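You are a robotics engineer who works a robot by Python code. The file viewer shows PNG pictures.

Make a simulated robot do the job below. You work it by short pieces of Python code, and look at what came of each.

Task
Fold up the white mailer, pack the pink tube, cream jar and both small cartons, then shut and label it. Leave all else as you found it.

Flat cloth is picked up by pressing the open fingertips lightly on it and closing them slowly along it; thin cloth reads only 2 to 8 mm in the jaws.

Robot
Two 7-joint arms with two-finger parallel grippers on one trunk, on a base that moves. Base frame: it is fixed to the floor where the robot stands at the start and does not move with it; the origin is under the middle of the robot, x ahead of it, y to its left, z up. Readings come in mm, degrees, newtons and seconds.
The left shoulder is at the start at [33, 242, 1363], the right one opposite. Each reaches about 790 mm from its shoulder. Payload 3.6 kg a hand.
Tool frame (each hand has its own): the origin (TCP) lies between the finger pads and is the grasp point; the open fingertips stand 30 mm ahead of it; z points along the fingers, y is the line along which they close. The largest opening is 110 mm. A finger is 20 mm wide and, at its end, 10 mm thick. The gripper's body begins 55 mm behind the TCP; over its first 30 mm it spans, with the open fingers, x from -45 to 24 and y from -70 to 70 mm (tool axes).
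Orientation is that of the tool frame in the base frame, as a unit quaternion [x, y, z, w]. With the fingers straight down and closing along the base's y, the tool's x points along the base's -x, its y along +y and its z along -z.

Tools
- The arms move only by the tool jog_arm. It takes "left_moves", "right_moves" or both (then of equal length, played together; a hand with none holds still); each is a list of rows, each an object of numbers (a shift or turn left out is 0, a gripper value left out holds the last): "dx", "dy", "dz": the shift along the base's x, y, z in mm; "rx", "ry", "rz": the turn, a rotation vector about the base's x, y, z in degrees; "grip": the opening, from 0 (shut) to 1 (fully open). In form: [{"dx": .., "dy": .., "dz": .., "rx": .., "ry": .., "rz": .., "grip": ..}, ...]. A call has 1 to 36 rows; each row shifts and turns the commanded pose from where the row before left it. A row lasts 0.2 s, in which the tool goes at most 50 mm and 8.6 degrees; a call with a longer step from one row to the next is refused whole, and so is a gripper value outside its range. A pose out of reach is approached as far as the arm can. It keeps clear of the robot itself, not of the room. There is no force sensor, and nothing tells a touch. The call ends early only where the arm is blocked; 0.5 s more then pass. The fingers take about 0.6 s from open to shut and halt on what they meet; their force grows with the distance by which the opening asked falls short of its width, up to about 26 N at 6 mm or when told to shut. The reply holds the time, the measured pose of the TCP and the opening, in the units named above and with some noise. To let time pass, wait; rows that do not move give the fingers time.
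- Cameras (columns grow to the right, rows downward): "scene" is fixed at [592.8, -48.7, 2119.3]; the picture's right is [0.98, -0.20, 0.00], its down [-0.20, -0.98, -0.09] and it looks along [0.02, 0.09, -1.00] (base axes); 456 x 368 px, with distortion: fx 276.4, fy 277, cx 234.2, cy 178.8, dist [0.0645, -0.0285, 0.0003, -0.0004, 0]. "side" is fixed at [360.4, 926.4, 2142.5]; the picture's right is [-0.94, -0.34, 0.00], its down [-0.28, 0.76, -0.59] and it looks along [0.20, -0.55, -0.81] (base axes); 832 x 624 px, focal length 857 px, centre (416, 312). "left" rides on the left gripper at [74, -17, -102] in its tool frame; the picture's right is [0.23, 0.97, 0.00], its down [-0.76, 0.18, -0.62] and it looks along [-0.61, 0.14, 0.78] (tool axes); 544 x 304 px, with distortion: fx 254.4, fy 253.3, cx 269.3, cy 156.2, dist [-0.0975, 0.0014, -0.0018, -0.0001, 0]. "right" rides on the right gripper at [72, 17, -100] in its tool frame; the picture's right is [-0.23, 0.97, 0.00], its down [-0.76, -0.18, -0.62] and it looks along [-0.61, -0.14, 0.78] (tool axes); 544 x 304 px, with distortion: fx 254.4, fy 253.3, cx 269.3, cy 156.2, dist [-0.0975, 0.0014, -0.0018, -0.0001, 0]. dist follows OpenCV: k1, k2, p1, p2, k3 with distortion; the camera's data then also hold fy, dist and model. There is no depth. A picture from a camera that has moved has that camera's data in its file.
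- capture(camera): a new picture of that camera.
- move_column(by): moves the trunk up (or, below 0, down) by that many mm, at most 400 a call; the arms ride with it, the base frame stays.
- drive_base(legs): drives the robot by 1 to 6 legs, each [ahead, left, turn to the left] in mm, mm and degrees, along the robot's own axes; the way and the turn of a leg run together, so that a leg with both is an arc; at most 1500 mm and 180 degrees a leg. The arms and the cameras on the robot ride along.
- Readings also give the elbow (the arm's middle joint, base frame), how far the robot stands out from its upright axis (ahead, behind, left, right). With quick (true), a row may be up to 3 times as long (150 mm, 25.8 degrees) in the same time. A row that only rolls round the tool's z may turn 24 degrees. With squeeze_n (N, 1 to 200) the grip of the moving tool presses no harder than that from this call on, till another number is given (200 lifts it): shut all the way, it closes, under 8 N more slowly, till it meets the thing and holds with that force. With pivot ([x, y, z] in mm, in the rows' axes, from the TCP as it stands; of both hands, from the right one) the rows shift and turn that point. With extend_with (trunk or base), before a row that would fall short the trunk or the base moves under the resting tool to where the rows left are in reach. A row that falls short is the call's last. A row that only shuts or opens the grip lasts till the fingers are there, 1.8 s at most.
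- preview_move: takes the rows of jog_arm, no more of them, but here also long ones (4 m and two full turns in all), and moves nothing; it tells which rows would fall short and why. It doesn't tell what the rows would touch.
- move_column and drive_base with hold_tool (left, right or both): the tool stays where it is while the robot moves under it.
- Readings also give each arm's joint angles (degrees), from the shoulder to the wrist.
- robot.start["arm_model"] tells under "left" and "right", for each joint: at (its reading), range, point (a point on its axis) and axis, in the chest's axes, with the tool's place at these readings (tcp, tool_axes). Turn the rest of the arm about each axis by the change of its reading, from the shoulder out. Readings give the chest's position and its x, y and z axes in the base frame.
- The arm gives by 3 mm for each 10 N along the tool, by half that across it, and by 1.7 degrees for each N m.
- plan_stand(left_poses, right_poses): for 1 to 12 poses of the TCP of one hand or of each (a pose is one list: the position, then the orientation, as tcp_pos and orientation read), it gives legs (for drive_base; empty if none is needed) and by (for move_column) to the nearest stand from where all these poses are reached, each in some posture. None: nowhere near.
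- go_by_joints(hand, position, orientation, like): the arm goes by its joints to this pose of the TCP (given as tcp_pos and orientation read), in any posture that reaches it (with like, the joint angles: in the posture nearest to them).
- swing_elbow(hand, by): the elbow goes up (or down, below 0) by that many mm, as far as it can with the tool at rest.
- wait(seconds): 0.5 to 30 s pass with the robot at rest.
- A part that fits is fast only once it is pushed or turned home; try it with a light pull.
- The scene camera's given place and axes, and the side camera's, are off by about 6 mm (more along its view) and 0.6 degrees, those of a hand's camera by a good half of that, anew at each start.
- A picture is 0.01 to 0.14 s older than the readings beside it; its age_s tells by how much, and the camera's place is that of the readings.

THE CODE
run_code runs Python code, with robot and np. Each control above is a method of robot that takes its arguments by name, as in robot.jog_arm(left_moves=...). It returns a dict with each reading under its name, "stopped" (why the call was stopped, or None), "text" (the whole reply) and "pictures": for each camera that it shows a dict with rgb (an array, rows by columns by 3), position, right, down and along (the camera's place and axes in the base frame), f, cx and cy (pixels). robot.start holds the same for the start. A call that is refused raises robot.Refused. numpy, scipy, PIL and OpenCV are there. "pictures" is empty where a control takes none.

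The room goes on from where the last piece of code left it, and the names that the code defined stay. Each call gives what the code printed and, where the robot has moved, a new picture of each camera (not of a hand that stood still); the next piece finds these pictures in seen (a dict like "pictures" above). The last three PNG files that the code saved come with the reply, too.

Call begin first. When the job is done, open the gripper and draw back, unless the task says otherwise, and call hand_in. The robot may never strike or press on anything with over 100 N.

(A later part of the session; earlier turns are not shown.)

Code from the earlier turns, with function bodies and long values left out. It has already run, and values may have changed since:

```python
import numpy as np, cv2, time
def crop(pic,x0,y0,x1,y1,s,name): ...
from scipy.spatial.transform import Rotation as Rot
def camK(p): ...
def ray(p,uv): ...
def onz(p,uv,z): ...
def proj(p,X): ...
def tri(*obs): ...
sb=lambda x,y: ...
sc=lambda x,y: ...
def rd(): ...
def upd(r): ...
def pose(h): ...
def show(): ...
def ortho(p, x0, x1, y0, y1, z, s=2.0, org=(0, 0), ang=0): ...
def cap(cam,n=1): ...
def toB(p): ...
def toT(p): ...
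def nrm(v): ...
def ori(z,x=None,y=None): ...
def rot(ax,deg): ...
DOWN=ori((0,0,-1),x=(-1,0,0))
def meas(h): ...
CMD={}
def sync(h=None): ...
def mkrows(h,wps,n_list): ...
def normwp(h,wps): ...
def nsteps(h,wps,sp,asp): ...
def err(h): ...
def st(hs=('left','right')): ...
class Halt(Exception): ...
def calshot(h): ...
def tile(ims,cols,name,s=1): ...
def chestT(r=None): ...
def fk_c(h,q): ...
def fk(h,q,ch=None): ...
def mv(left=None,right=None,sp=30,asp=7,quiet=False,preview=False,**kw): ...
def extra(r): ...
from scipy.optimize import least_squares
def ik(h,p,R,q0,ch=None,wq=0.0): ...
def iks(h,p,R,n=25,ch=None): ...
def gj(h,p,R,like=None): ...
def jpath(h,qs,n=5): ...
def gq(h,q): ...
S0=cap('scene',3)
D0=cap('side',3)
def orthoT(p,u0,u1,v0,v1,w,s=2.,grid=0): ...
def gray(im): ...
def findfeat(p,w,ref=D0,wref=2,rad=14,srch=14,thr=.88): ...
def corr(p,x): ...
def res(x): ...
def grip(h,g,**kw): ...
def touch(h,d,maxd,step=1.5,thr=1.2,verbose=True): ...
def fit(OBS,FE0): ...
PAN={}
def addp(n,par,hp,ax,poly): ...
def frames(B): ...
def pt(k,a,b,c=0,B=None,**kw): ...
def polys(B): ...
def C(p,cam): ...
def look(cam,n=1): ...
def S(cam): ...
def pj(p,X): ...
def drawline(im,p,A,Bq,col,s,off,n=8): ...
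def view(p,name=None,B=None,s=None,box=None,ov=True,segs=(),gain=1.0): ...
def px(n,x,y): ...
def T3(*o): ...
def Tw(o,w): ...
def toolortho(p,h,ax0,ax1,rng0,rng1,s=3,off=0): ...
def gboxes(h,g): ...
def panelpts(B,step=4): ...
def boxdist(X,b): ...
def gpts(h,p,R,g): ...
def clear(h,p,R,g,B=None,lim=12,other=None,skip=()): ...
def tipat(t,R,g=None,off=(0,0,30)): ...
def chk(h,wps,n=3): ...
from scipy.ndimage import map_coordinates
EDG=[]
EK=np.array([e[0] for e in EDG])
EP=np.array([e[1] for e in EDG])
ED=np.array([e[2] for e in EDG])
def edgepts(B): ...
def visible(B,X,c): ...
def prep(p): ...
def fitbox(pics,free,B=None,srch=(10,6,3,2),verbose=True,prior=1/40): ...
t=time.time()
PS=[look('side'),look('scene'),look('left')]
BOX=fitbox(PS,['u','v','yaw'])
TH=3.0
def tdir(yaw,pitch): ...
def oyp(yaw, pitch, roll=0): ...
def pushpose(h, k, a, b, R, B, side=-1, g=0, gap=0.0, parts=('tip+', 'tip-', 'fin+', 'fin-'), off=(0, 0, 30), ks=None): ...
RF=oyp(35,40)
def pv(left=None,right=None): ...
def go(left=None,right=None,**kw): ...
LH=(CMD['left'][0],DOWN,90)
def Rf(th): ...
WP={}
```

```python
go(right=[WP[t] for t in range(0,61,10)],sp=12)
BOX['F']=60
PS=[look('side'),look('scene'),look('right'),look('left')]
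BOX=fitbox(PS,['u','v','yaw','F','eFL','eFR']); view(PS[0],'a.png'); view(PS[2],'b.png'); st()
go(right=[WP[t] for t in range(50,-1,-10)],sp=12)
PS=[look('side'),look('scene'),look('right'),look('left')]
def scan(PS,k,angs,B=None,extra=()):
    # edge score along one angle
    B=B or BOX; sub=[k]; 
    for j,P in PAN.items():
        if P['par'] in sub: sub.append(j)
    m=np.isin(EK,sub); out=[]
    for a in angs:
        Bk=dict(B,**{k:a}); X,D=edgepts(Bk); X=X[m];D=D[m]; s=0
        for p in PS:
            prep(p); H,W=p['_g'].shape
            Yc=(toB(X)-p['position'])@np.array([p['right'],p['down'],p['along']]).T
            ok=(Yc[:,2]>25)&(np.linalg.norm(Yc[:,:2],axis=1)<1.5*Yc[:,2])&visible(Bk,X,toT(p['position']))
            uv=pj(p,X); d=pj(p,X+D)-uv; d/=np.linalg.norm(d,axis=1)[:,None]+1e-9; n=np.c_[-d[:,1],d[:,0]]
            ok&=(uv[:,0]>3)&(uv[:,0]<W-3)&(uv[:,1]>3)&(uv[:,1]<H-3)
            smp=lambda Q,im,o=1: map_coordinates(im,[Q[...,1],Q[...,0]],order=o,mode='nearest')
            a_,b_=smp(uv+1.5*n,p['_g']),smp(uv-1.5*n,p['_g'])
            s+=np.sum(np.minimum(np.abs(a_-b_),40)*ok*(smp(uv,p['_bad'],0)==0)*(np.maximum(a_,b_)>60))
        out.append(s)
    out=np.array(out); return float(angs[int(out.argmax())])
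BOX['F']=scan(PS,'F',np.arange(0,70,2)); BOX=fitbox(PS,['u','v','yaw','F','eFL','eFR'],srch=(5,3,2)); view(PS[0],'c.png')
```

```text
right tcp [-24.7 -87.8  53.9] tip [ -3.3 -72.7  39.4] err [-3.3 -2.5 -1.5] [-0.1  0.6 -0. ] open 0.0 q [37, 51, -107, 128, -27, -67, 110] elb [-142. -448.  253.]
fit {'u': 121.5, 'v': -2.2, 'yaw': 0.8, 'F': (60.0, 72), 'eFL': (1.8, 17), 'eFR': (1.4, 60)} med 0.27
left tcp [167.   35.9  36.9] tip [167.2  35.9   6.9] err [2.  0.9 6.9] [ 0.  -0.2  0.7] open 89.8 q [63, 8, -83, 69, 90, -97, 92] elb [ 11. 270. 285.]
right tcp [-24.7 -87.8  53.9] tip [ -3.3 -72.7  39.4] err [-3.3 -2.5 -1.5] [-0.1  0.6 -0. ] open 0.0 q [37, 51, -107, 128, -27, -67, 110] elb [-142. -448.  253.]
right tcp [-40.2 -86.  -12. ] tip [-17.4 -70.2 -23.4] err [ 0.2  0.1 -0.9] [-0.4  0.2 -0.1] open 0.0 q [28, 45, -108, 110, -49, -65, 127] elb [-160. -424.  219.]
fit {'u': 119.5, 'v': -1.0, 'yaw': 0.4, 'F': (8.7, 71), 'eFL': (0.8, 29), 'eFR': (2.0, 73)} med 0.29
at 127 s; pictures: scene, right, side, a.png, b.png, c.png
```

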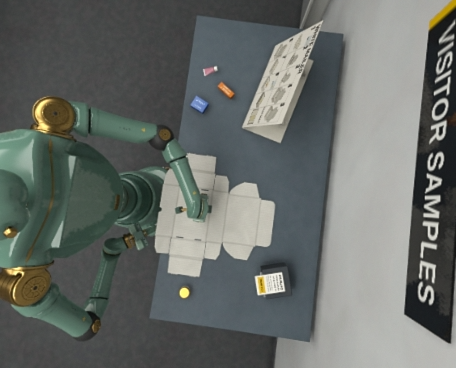

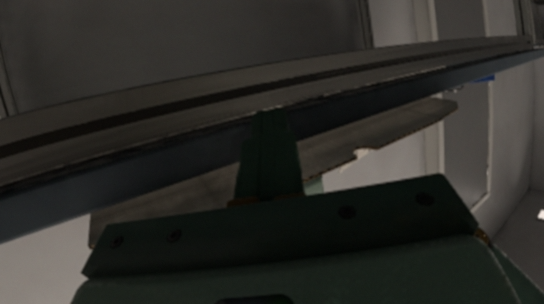

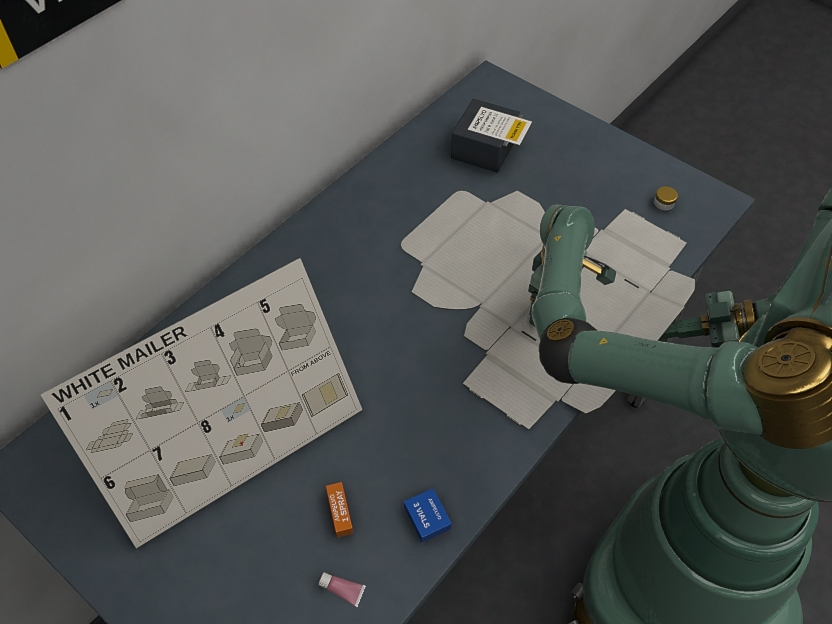

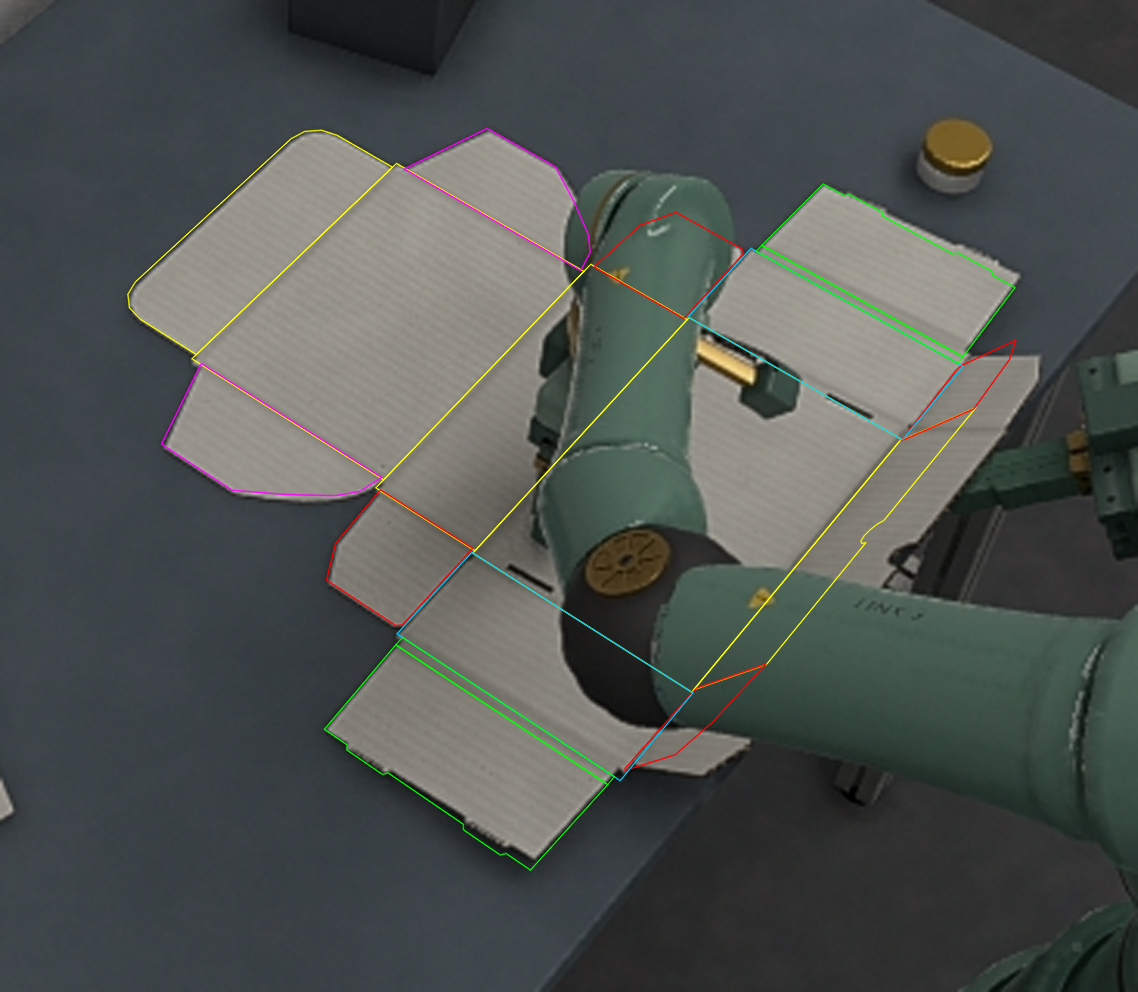

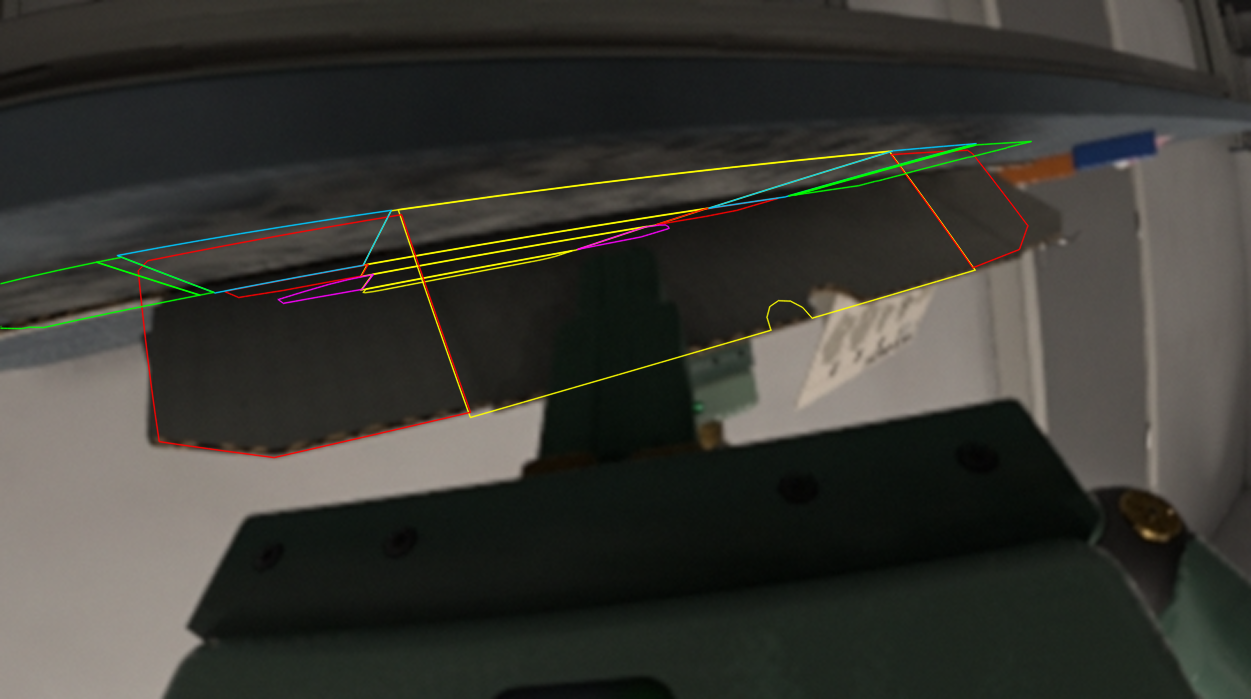

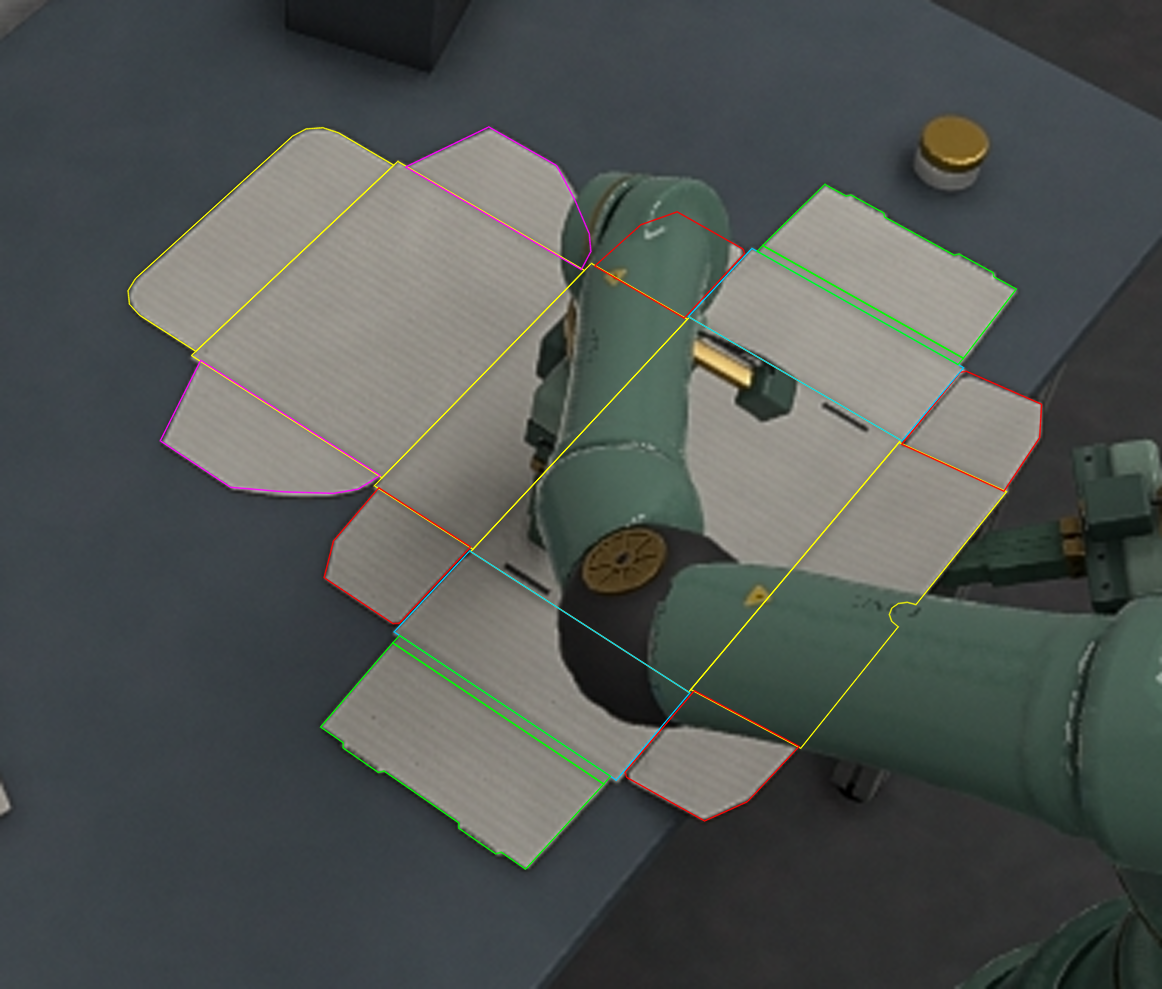

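```python
def allp(cs=('side','scene','left','right')): return [look(c) for c in cs]
mv(left=[tipat((165,35,12),DOWN),tipat((BOX['u']-8,25,12),DOWN),tipat((BOX['u']-8,25,-3),DOWN)],sp=15)
LH=(CMD['left'][0],DOWN,90)
WP={}
for th in range(0,146,5):
    B=dict(BOX,F=th); WP[th]=pushpose('right','F',-77.2-float(np.interp(th,[0,30],[60,57])),-70,Rf(th),B)
for th in(10,30,60,90,120,140): print(th,(WP[th][0]+WP[th][1].apply([0,0,30])).round(),clear('right',*WP[th],dict(BOX,F=th),10,other=LH),clear('left',*LH,dict(BOX,F=th),10,skip=('base',)))
go(right=[WP[t] for t in range(10,51,10)],sp=12); st(['left'])
go(right=[WP[t] for t in range(60,91,10)],sp=12); st(['left'])
PS=allp(); BOX['F']=scan(PS,'F',np.arange(50,110,2))
BOX=fitbox(PS,['u','v','yaw','F','eFL','eFR'],srch=(5,3,2)); view(PS[0],'a.png'); view(PS[2],'b.png')
go(right=[WP[t] for t in range(80,19,-10)],sp=12)
PS=allp(); BOX['F']=scan(PS,'F',np.arange(10,110,2))
BOX=fitbox(PS,['u','v','yaw','F','eFL','eFR'],srch=(5,3,2)); view(PS[0],'c.png')
```

```text
left tcp [112.1  25.2  33.7] tip [112.1  25.2   3.7] err [0.6 0.2 6.7] [-0.1 -0.1  0.1] open 89.1 q [61, 11, -87, 82, 89, -100, 103] elb [  2. 288. 275.]
10 [-19. -72.  -6.] [(1.6, 'tip-', 'F'), (2.3, 'fin-', 'F'), (4.2, 'tip+', 'F'), (9.8, 'fin+', 'F')] [(-3.0, 'tip+', 'TABLE'), (-3.0, 'tip-', 'TABLE')]
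30 [-14. -72.  18.] [(1.6, 'tip-', 'F'), (4.3, 'tip+', 'F'), (5.6, 'fin-', 'F')] [(-3.0, 'tip+', 'TABLE'), (-3.0, 'tip-', 'TABLE')]
60 [  2. -72.  44.] [(1.6, 'tip-', 'F'), (6.7, 'tip+', 'F')] [(-3.0, 'tip+', 'TABLE'), (-3.0, 'tip-', 'TABLE')]
90 [ 31. -72.  58.] [(1.6, 'tip-', 'F'), (6.9, 'tip+', 'F')] [(-3.0, 'tip+', 'TABLE'), (-3.0, 'tip-', 'TABLE')]
120 [ 65. -71.  54.] [(1.6, 'tip-', 'F'), (6.3, 'tip+', 'F')] [(-3.0, 'tip+', 'TABLE'), (-3.0, 'tip-', 'TABLE')]
140 [ 82. -71.  43.] [(1.6, 'tip-', 'F'), (4.8, 'tip+', 'F')] [(-3.0, 'tip+', 'TABLE'), (-3.0, 'tip-', 'TABLE'), (3.7, 'fin-', 'F'), (4.3, 'fin+', 'F')]
right tcp [-27.  -86.3  46.5] tip [ -5.  -71.1  32.9] err [-0.6  0.9 -3.2] [-0.5  0.7 -0.3] open 0.0 q [34, 50, -106, 126, -33, -66, 112] elb [-149. -447.  246.]
left tcp [112.4  25.   34. ] tip [112.3  25.    4. ] err [0.9 0.  7. ] [-0.   0.1  0.1] open 89.1 q [61, 11, -87, 82, 89, -100, 103] elb [ -1. 284. 274.]
right tcp [ 11.3 -86.1  74.3] tip [ 31.2 -72.1  56.8] err [ 0.1 -0.4 -1.5] [-0.1  0.6 -0.3] open 0.0 q [45, 51, -104, 132, -6, -67, 100] elb [-117. -451.  272.]
left tcp [112.8  24.3  33.5] tip [112.9  24.3   3.5] err [ 1.3 -0.7  6.5] [-0.1 -0.2  0.5] open 89.1 q [61, 11, -87, 82, 88, -100, 103] elb [ -0. 284. 274.]
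fit {'u': 120.2, 'v': -1.2, 'yaw': 0.6, 'F': (87.2, 73), 'eFL': (-2.7, 17), 'eFR': (-0.2, 65)} med 0.31
right tcp [-40.3 -88.5  17. ] tip [-17.8 -72.8   4.9] err [-0.6 -0.8 -1.4] [-0.1  0.4 -0.2] open 0.0 q [30, 48, -106, 118, -44, -65, 120] elb [-162. -442.  231.]
fit {'u': 120.7, 'v': -1.2, 'yaw': 0.7, 'F': (52.1, 90), 'eFL': (-1.0, 24), 'eFR': (1.1, 74)} med 0.29
at 135 s; pictures: scene, right, left, side, a.png, b.png, c.png
```

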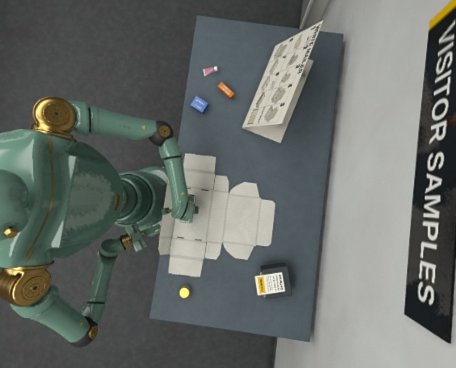

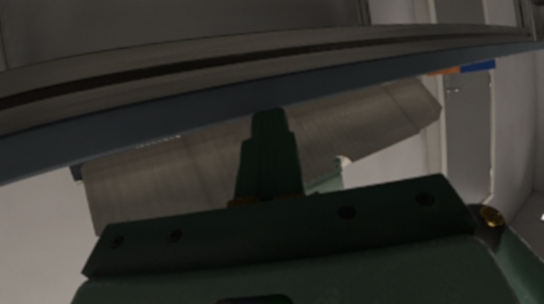

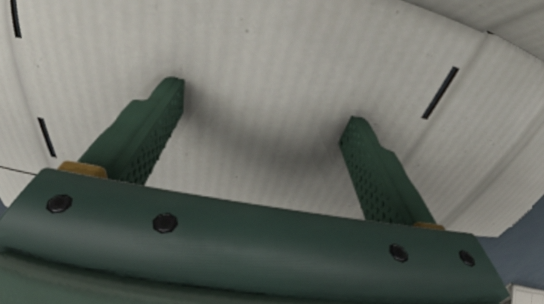

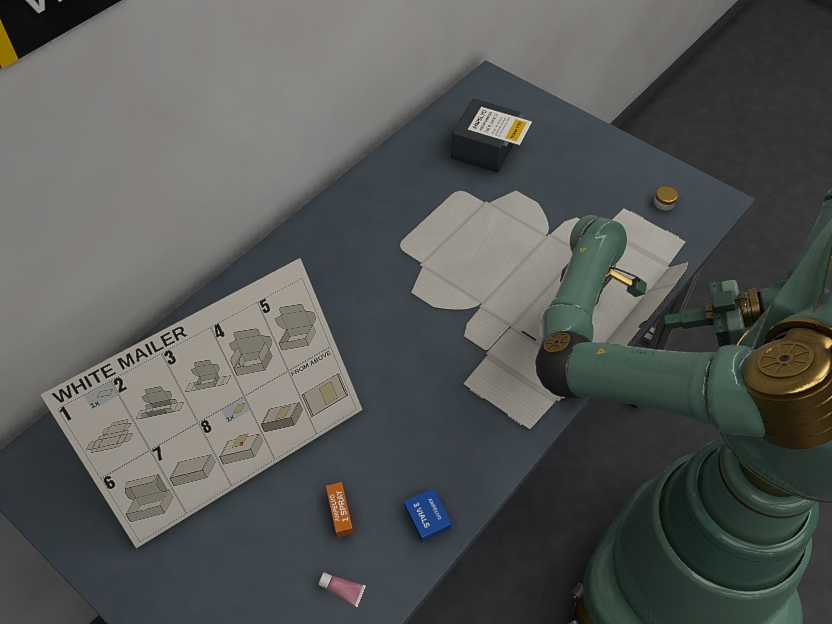

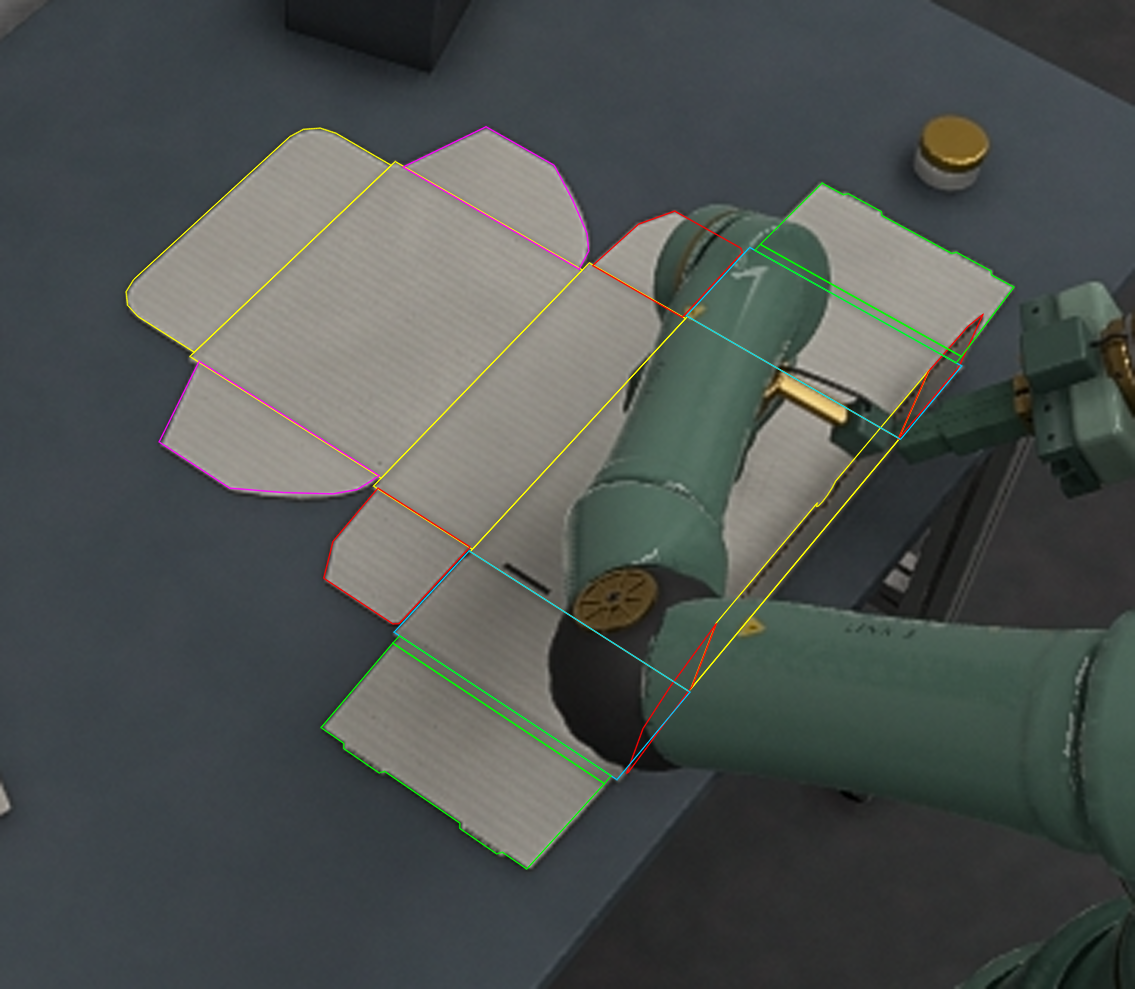

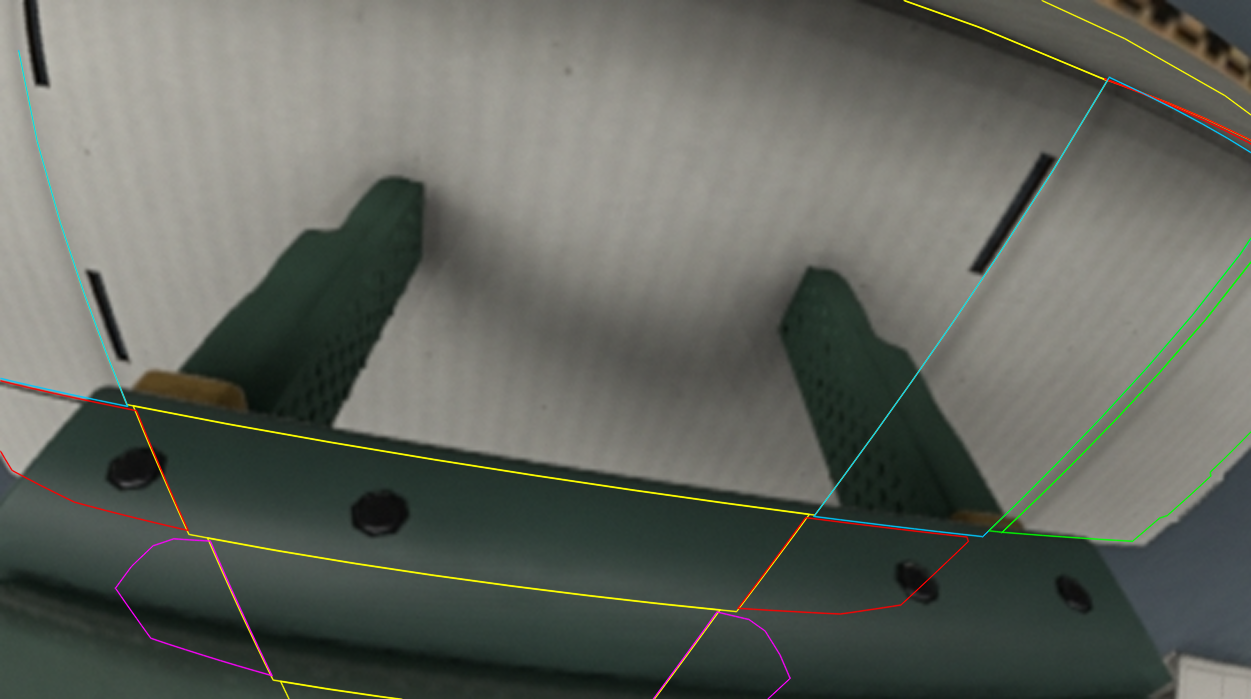

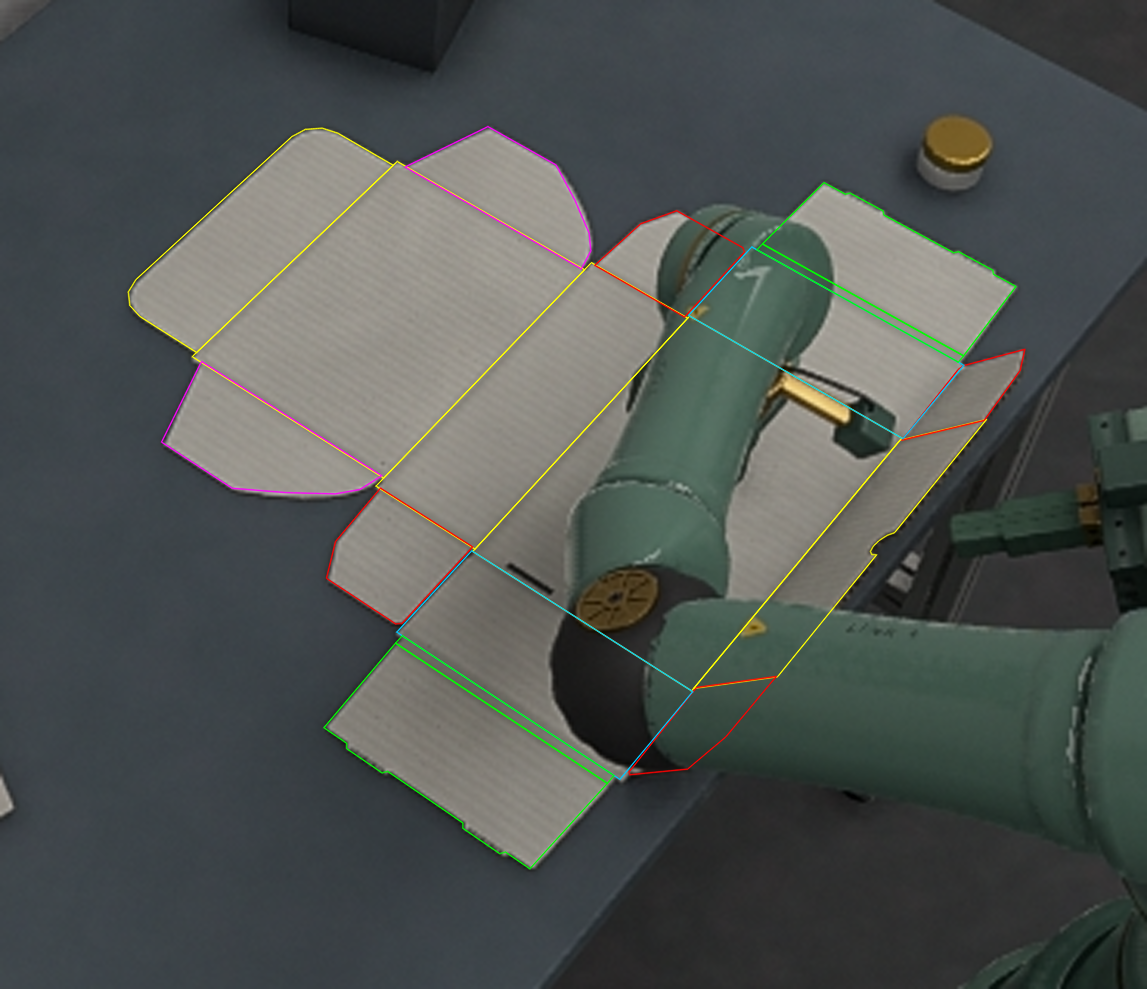

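```python
go(right=[WP[t] for t in list(range(50,121,10))+[125]],sp=12); st(['left'])
PS=allp(); BOX['F']=scan(PS,'F',np.arange(90,140,2))
BOX=fitbox(PS,['u','v','yaw','F','eFL','eFR'],srch=(5,3,2)); view(PS[0],'a.png')
go(right=[WP[t] for t in range(120,49,-10)],sp=12)
PS=allp(); BOX['F']=scan(PS,'F',np.arange(50,120,2))
BOX=fitbox(PS,['u','v','yaw','F','eFL','eFR'],srch=(5,3,2)); view(PS[0],'b.png')
upd(robot.wait(seconds=15))
PS=allp(); BOX['F']=scan(PS,'F',np.arange(50,120,2))
BOX=fitbox(PS,['u','v','yaw','F','eFL','eFR'],srch=(5,3,2)); view(PS[3],'c.png')
```

```text
right tcp [ 50.3 -84.7  69.8] tip [ 68.4 -72.   49.6] err [-1.8 -0.6 -2. ] [-0.   0.3 -0.1] open 0.0 q [53, 48, -102, 128, 11, -64, 93] elb [ -86. -439.  288.]
left tcp [113.2  24.5  33.5] tip [113.3  24.4   3.5] err [ 1.7 -0.5  6.5] [-0.1 -0.2  0.5] open 89.1 q [61, 11, -87, 82, 89, -100, 103] elb [  1. 286. 271.]
fit {'u': 120.8, 'v': -1.2, 'yaw': 1.1, 'F': (120.6, 124), 'eFL': (-1.0, 31), 'eFR': (1.0, 54)} med 0.33
right tcp [-26.3 -87.9  48.2] tip [ -4.2 -72.6  34.8] err [ 0.1 -0.7 -1.5] [-0.3  0.4 -0.3] open 0.0 q [33, 51, -104, 126, -33, -65, 111] elb [-152. -447.  244.]
fit {'u': 122.2, 'v': -1.4, 'yaw': 1.1, 'F': (79.1, 95), 'eFL': (-0.6, 24), 'eFR': (1.1, 81)} med 0.28
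fit {'u': 122.2, 'v': -1.3, 'yaw': 1.2, 'F': (79.1, 95), 'eFL': (-0.5, 26), 'eFR': (1.0, 82)} med 0.29
at 156 s; pictures: scene, right, side, a.png, b.png, c.png
```

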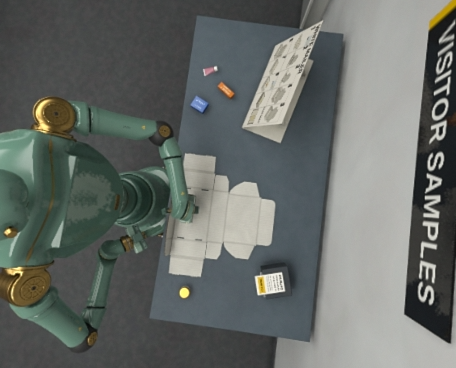

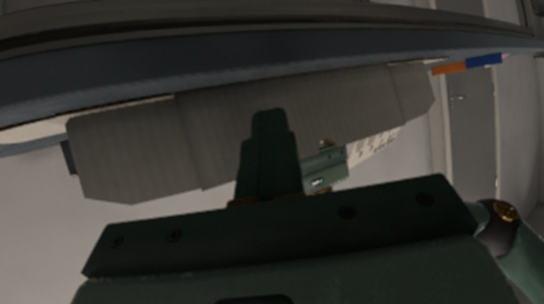

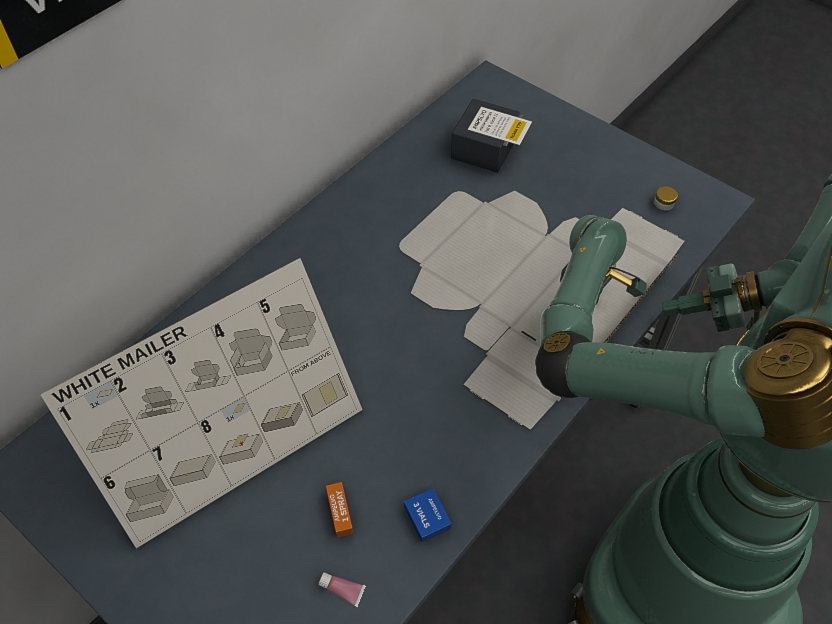

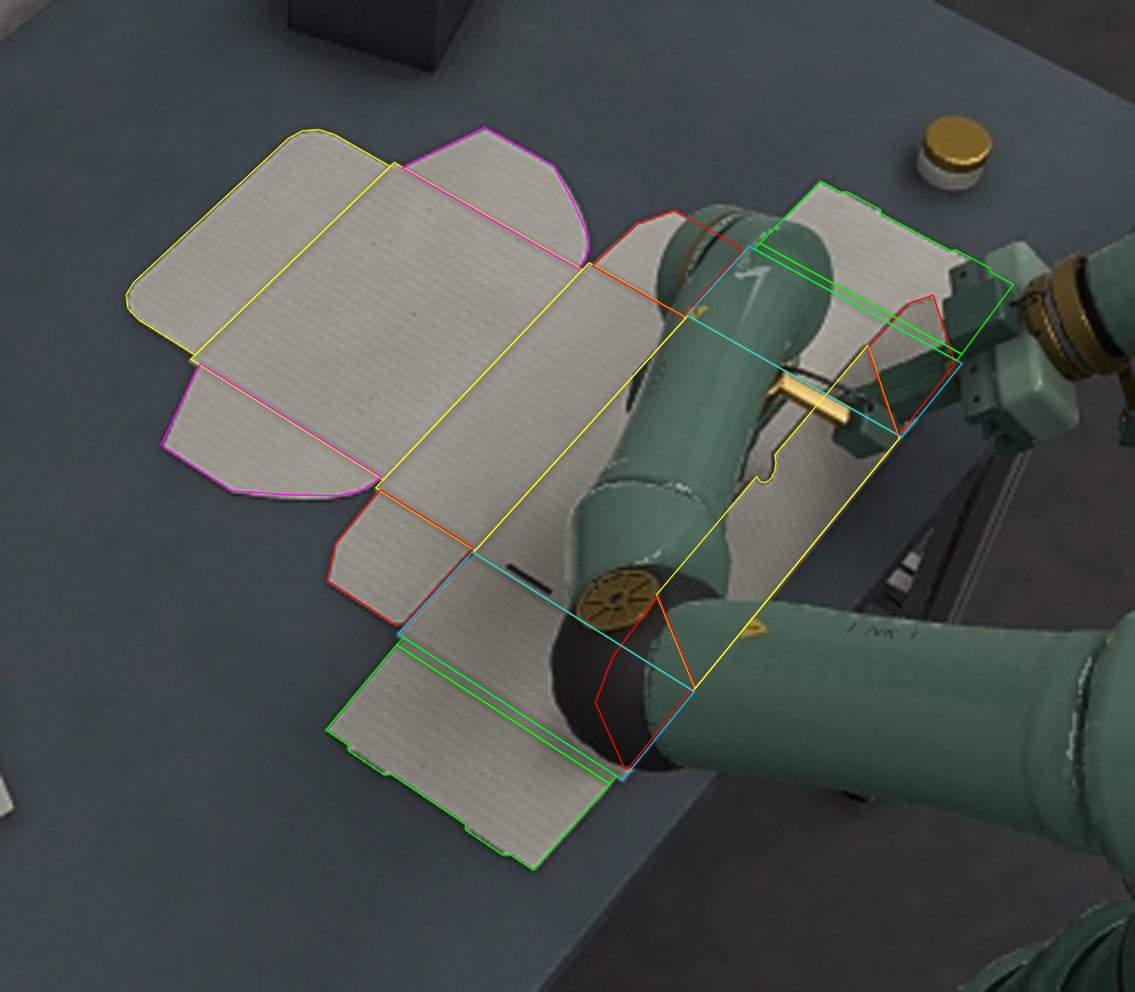

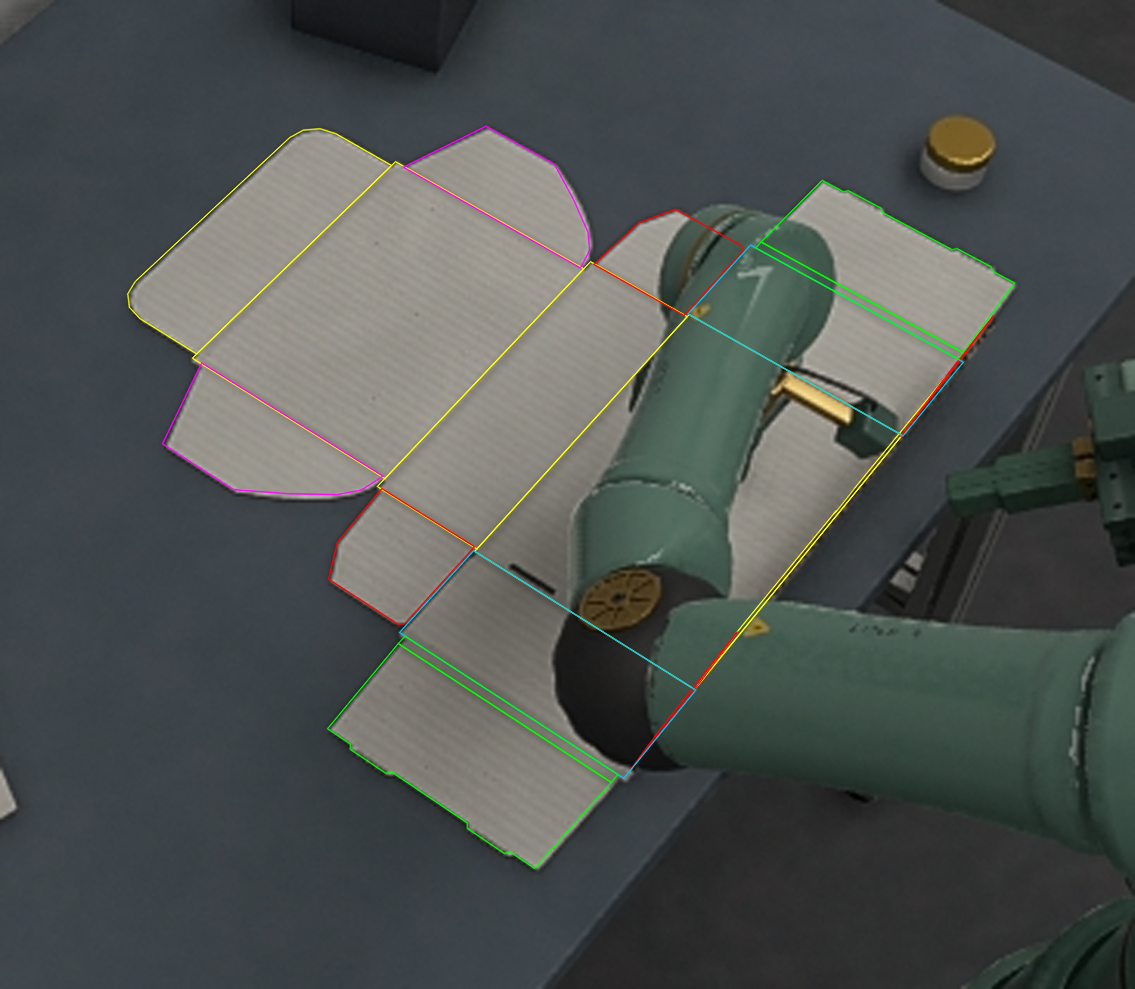

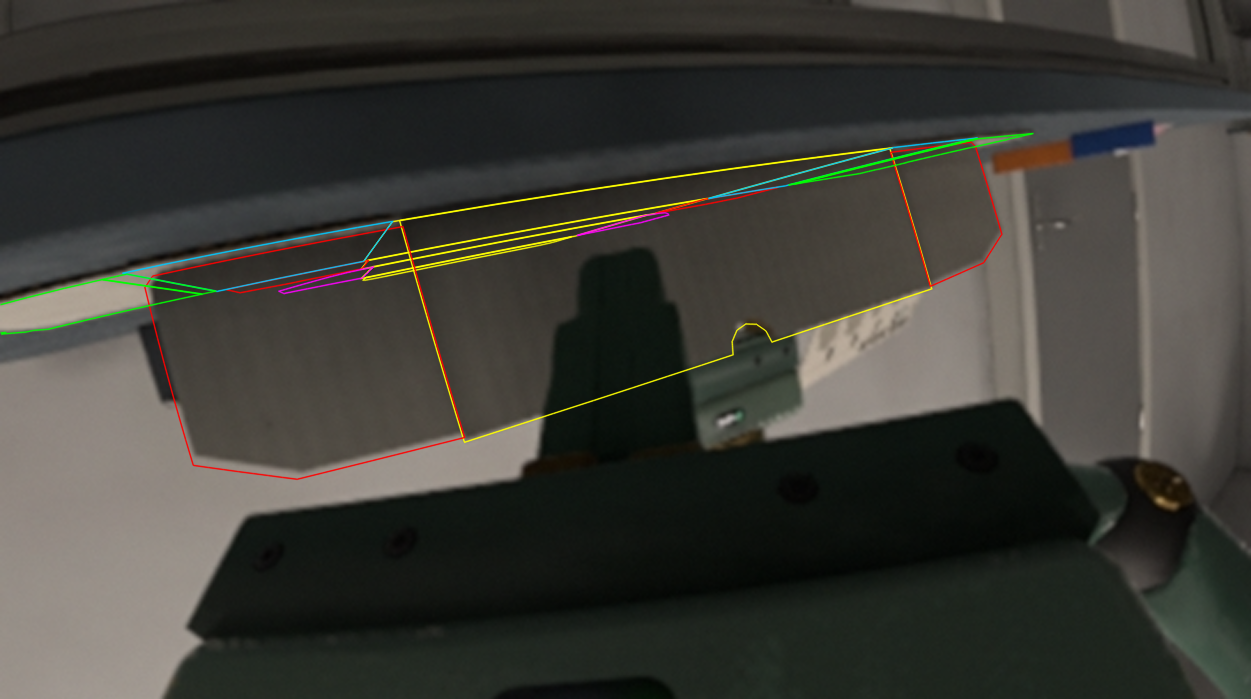

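```python
WP={}
for th in range(50,141,1):
    if th%5==0 or th>130: WP[th]=pushpose('right','F',-77.2-57,-70,Rf(th),dict(BOX,F=th))
print(clear('right',*WP[136],dict(BOX,F=136),10,other=LH),clear('left',*LH,dict(BOX,F=133),10,skip=('base',)))
go(right=[WP[t] for t in list(range(70,131,10))+[136]],sp=12); st(['left'])
PS=allp(); BOX['F']=scan(PS,'F',np.arange(100,150,2))
BOX=fitbox(PS,['u','v','yaw','F'],srch=(5,3,2))
go(right=[WP[t] for t in range(130,59,-10)],sp=12)
PS=allp(); BOX['F']=scan(PS,'F',np.arange(50,120,2))
BOX=fitbox(PS,['u','v','yaw','F','eFL','eFR'],srch=(5,3,2)); view(PS[0],'a.png')
# other things on the table
D0c=C(D0,'side');S0c=C(S0,'scene')
def tt(a,b): X,e=tri((D0c,a),(S0c,b)); return toT(X).round(),e
print('jar top',tt((667.5,193.5),(184.2,292.2)))
print('card low R',toT(onz(D0c,(362,409.5),850)),'low L',toT(onz(D0c,(136.5,548),850)),'top R',tt((300.5,258),(313,60)))
print('disp',[toT(onz(D0c,q,850)).round() for q in[(451,157.5),(498,171.5)]])
print('blue',toT(onz(D0c,(428,513),880)),'orange',toT(onz(D0c,(339,506),875)),'tube',toT(onz(D0c,(343,589),860)))
```

```text
[(1.5, 'tip-', 'F'), (5.0, 'tip+', 'F')] [(-3.0, 'tip+', 'TABLE'), (-3.0, 'tip-', 'TABLE'), (6.6, 'fin-', 'F'), (8.7, 'fin+', 'F')]
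right tcp [ 63.  -83.9  66. ] tip [ 81.1 -71.1  45.8] err [-1.9  1.   0.4] [0.1 0.5 0.1] open 0.0 q [54, 48, -102, 125, 11, -61, 92] elb [ -81. -436.  286.]
left tcp [113.3  24.6  33.5] tip [113.4  24.6   3.5] err [ 1.8 -0.4  6.5] [-0.1 -0.4  0.3] open 89.0 q [61, 10, -87, 82, 89, -100, 103] elb [  0. 285. 272.]
fit {'u': 121.4, 'v': -1.1, 'yaw': 1.4, 'F': (131.4, 115)} med 0.32
right tcp [-15.3 -88.9  56.1] tip [  6.3 -73.9  41.6] err [ 0.6 -0.1 -1.9] [-0.3  0.4 -0.1] open 0.0 q [35, 52, -104, 128, -27, -64, 107] elb [-147. -456.  256.]
fit {'u': 121.6, 'v': -1.0, 'yaw': 1.4, 'F': (89.0, 102), 'eFL': (-0.5, 28), 'eFR': (-1.1, 71)} med 0.3
jar top (array([ 139., -338.,   27.]), [1.5, 1.5])
card low R [289.2 422.9   0. ] low L [393.5 832.7   0. ] top R (array([404., 492., 445.]), [82.2, 82.2])
disp [array([ 558., -160.,    0.]), array([ 455., -191.,    0.])]
blue [ 73.3 505.1  30. ] orange [189.7 584.8  25. ] tube [ 99.6 674.   10. ]
at 163 s; pictures: scene, right, side, a.png
```

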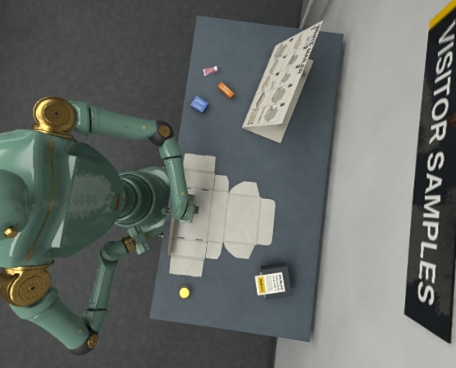

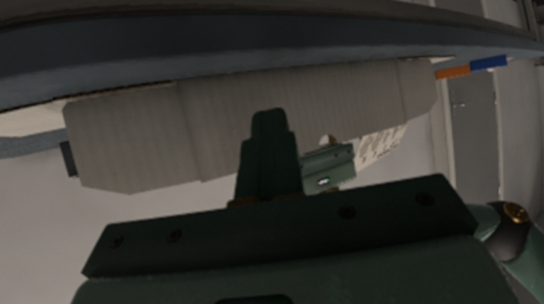

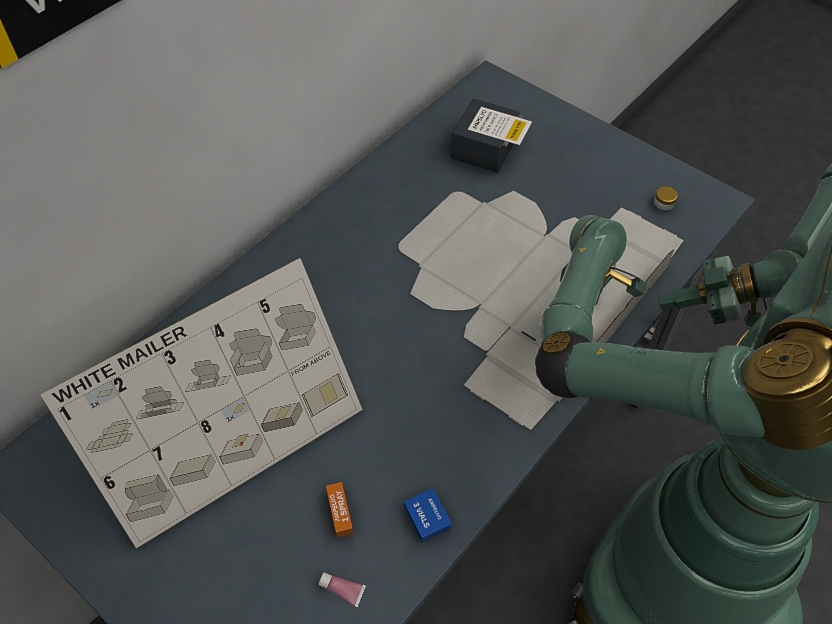

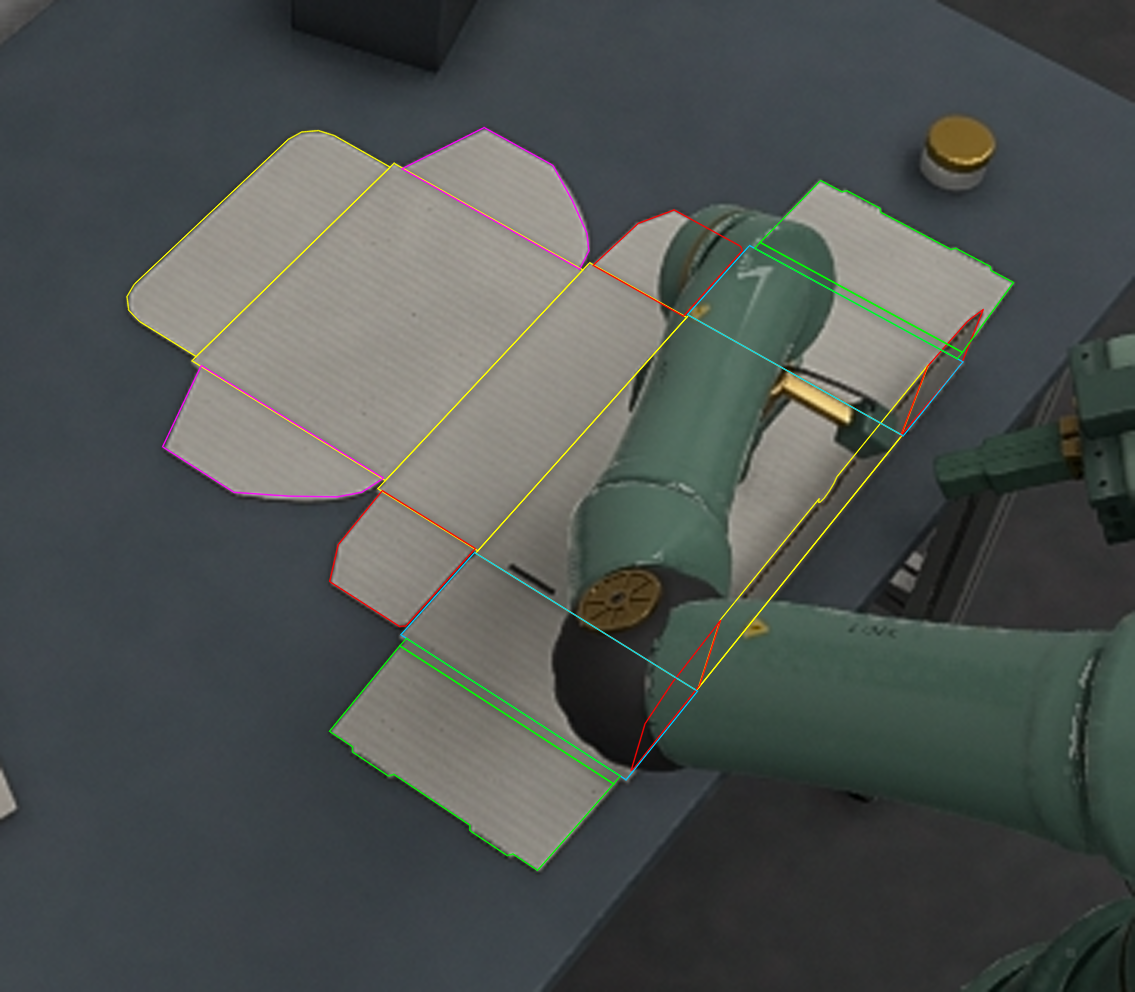

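```python
for k in('eFL','eFR'): BOX[k]=0.
def pinch(k,a,b,ang,sy,B=None,g=None,c=0):
    # tip centre at flat (a,b) of panel k; fingers point along flat direction ang (deg from +a toward +b); tool y = sy*normal
    B=B or BOX; Rp,t=frames(B)[k]
    R=Rot.from_matrix(Rp)*ori((np.cos(np.radians(ang)),np.sin(np.radians(ang)),0),y=(0,0,sy))
    return tipat(Rp@np.array([a,b,c],float)+t,R,g)
def back(w,d,g=None): return (w[0]-w[1].apply([0,0,d]),w[1],w[2] if g is None else g)
def Vstate(B,phi):
    H=pt('base',77.2,0,B=B); B2=dict(B,pitch=phi,B=B['B']+phi); d=H-pt('base',77.2,0,B=B2)
    B2['u']+=d[0];B2['v']+=d[1];B2['w']+=d[2]; return B2
B1=dict(BOX,u=50,v=0,yaw=0)
PF=lambda B,g=0: pinch('F',-77.2-34,45,-42,1,B,g)
RH=tipat((50+77.2+30,-65,-3),oyp(100,55),0)
print(PF(BOX)[1].as_matrix().round(2))
for phi in(0,30,50,70):
    B=Vstate(B1,phi); print(phi,clear('left',*PF(B,3),B,12,other=RH),clear('right',*RH,B,14,skip=('B',)))
chk('left',[tipat((112,25,150),DOWN),back(PF(BOX),80),PF(BOX),PF(B1)]+[PF(Vstate(B1,p)) for p in(25,50,70)])
chk('right',[tipat((-10,-250,70),oyp(45,35)),tipat((90,-250,140),oyp(70,55)),back(RH,60),RH])
```

```text
[[-0.   1.   0. ]
 [ 0.7  0.  -0.7]
 [-0.7  0.  -0.7]]
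0 [(1.5, 'fin+', 'F'), (1.5, 'fin-', 'F'), (1.5, 'tip+', 'F'), (1.5, 'tip-', 'F'), (7.6, 'blk+', 'F'), (7.6, 'blk-', 'F'), (9.7, 'body', 'F'), (10.6, 'body', 'eFL')] [(-8.7, 'tip+', 'TABLE'), (-8.7, 'tip-', 'TABLE')]
30 [(1.5, 'fin+', 'F'), (1.5, 'fin-', 'F'), (1.5, 'tip+', 'F'), (1.5, 'tip-', 'F'), (7.6, 'blk+', 'F'), (7.6, 'blk-', 'F'), (9.7, 'body', 'F'), (10.6, 'body', 'eFL')] [(-8.7, 'tip+', 'TABLE'), (-8.7, 'tip-', 'TABLE')]
50 [(1.5, 'fin+', 'F'), (1.5, 'fin-', 'F'), (1.5, 'tip+', 'F'), (1.5, 'tip-', 'F'), (7.6, 'blk+', 'F'), (7.6, 'blk-', 'F'), (9.7, 'body', 'F'), (10.6, 'body', 'eFL')] [(-8.7, 'tip+', 'TABLE'), (-8.7, 'tip-', 'TABLE')]
70 [(1.5, 'fin+', 'F'), (1.5, 'fin-', 'F'), (1.5, 'tip+', 'F'), (1.5, 'tip-', 'F'), (7.6, 'blk+', 'F'), (7.6, 'blk-', 'F'), (9.7, 'body', 'F'), (10.6, 'body', 'eFL')] [(-11.4, 'wrist', 'eFR'), (-8.7, 'tip+', 'TABLE'), (-8.7, 'tip-', 'TABLE'), (4.4, 'body', 'oR'), (5.3, 'flange', 'eFR'), (6.0, 'body', 'base')]
[112.  25. 180.] e 0.0 [78, 14, -84, 96, 113, -115, 118] marg 37 elb [ 35. 304. 358.]
[ 40. 116. 117.] e 0.0 [39, 51, -62, 121, 93, -63, -18] marg 23 elb [-128.  482.  272.]
[42. 62. 58.] e 0.0 [36, 39, -66, 110, 82, -60, -19] marg 34 elb [-118.  433.  227.]
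[-28.  65.  58.] e 0.0 [29, 44, -68, 122, 72, -59, -12] marg 22 elb [-153.  453.  224.]
[ 10.  65. 118.] e 0.0 [46, 40, -69, 111, 114, -75, -6] marg 33 elb [-84. 438. 260.]
[ 70.  65. 157.] e 0.0 [59, 31, -72, 84, 151, -95, -1] marg 13 elb [-28. 393. 286.]
[127.  65. 167.] e 0.043 [50, 6, -31, 49, 163, -154, 43] marg 1 elb [-20. 274. 244.]
[ -27. -267.   87.] e 0.0 [47, 89, -107, 129, -75, -19, 133] marg 15 elb [-241. -539.  413.]
[  84. -266.  165.] e 0.0 [59, 79, -75, 119, -97, 54, 125] marg 25 elb [-181. -529.  398.]
[ 166. -116.   71.] e 0.0 [63, 39, -82, 82, -97, 69, 92] marg 62 elb [ -30. -398.  310.]
[160. -82.  22.] e 0.0 [59, 32, -83, 75, -99, 63, 93] marg 55 elb [ -26. -365.  282.]
at 163 s; pictures: none, as the robot has not moved
```

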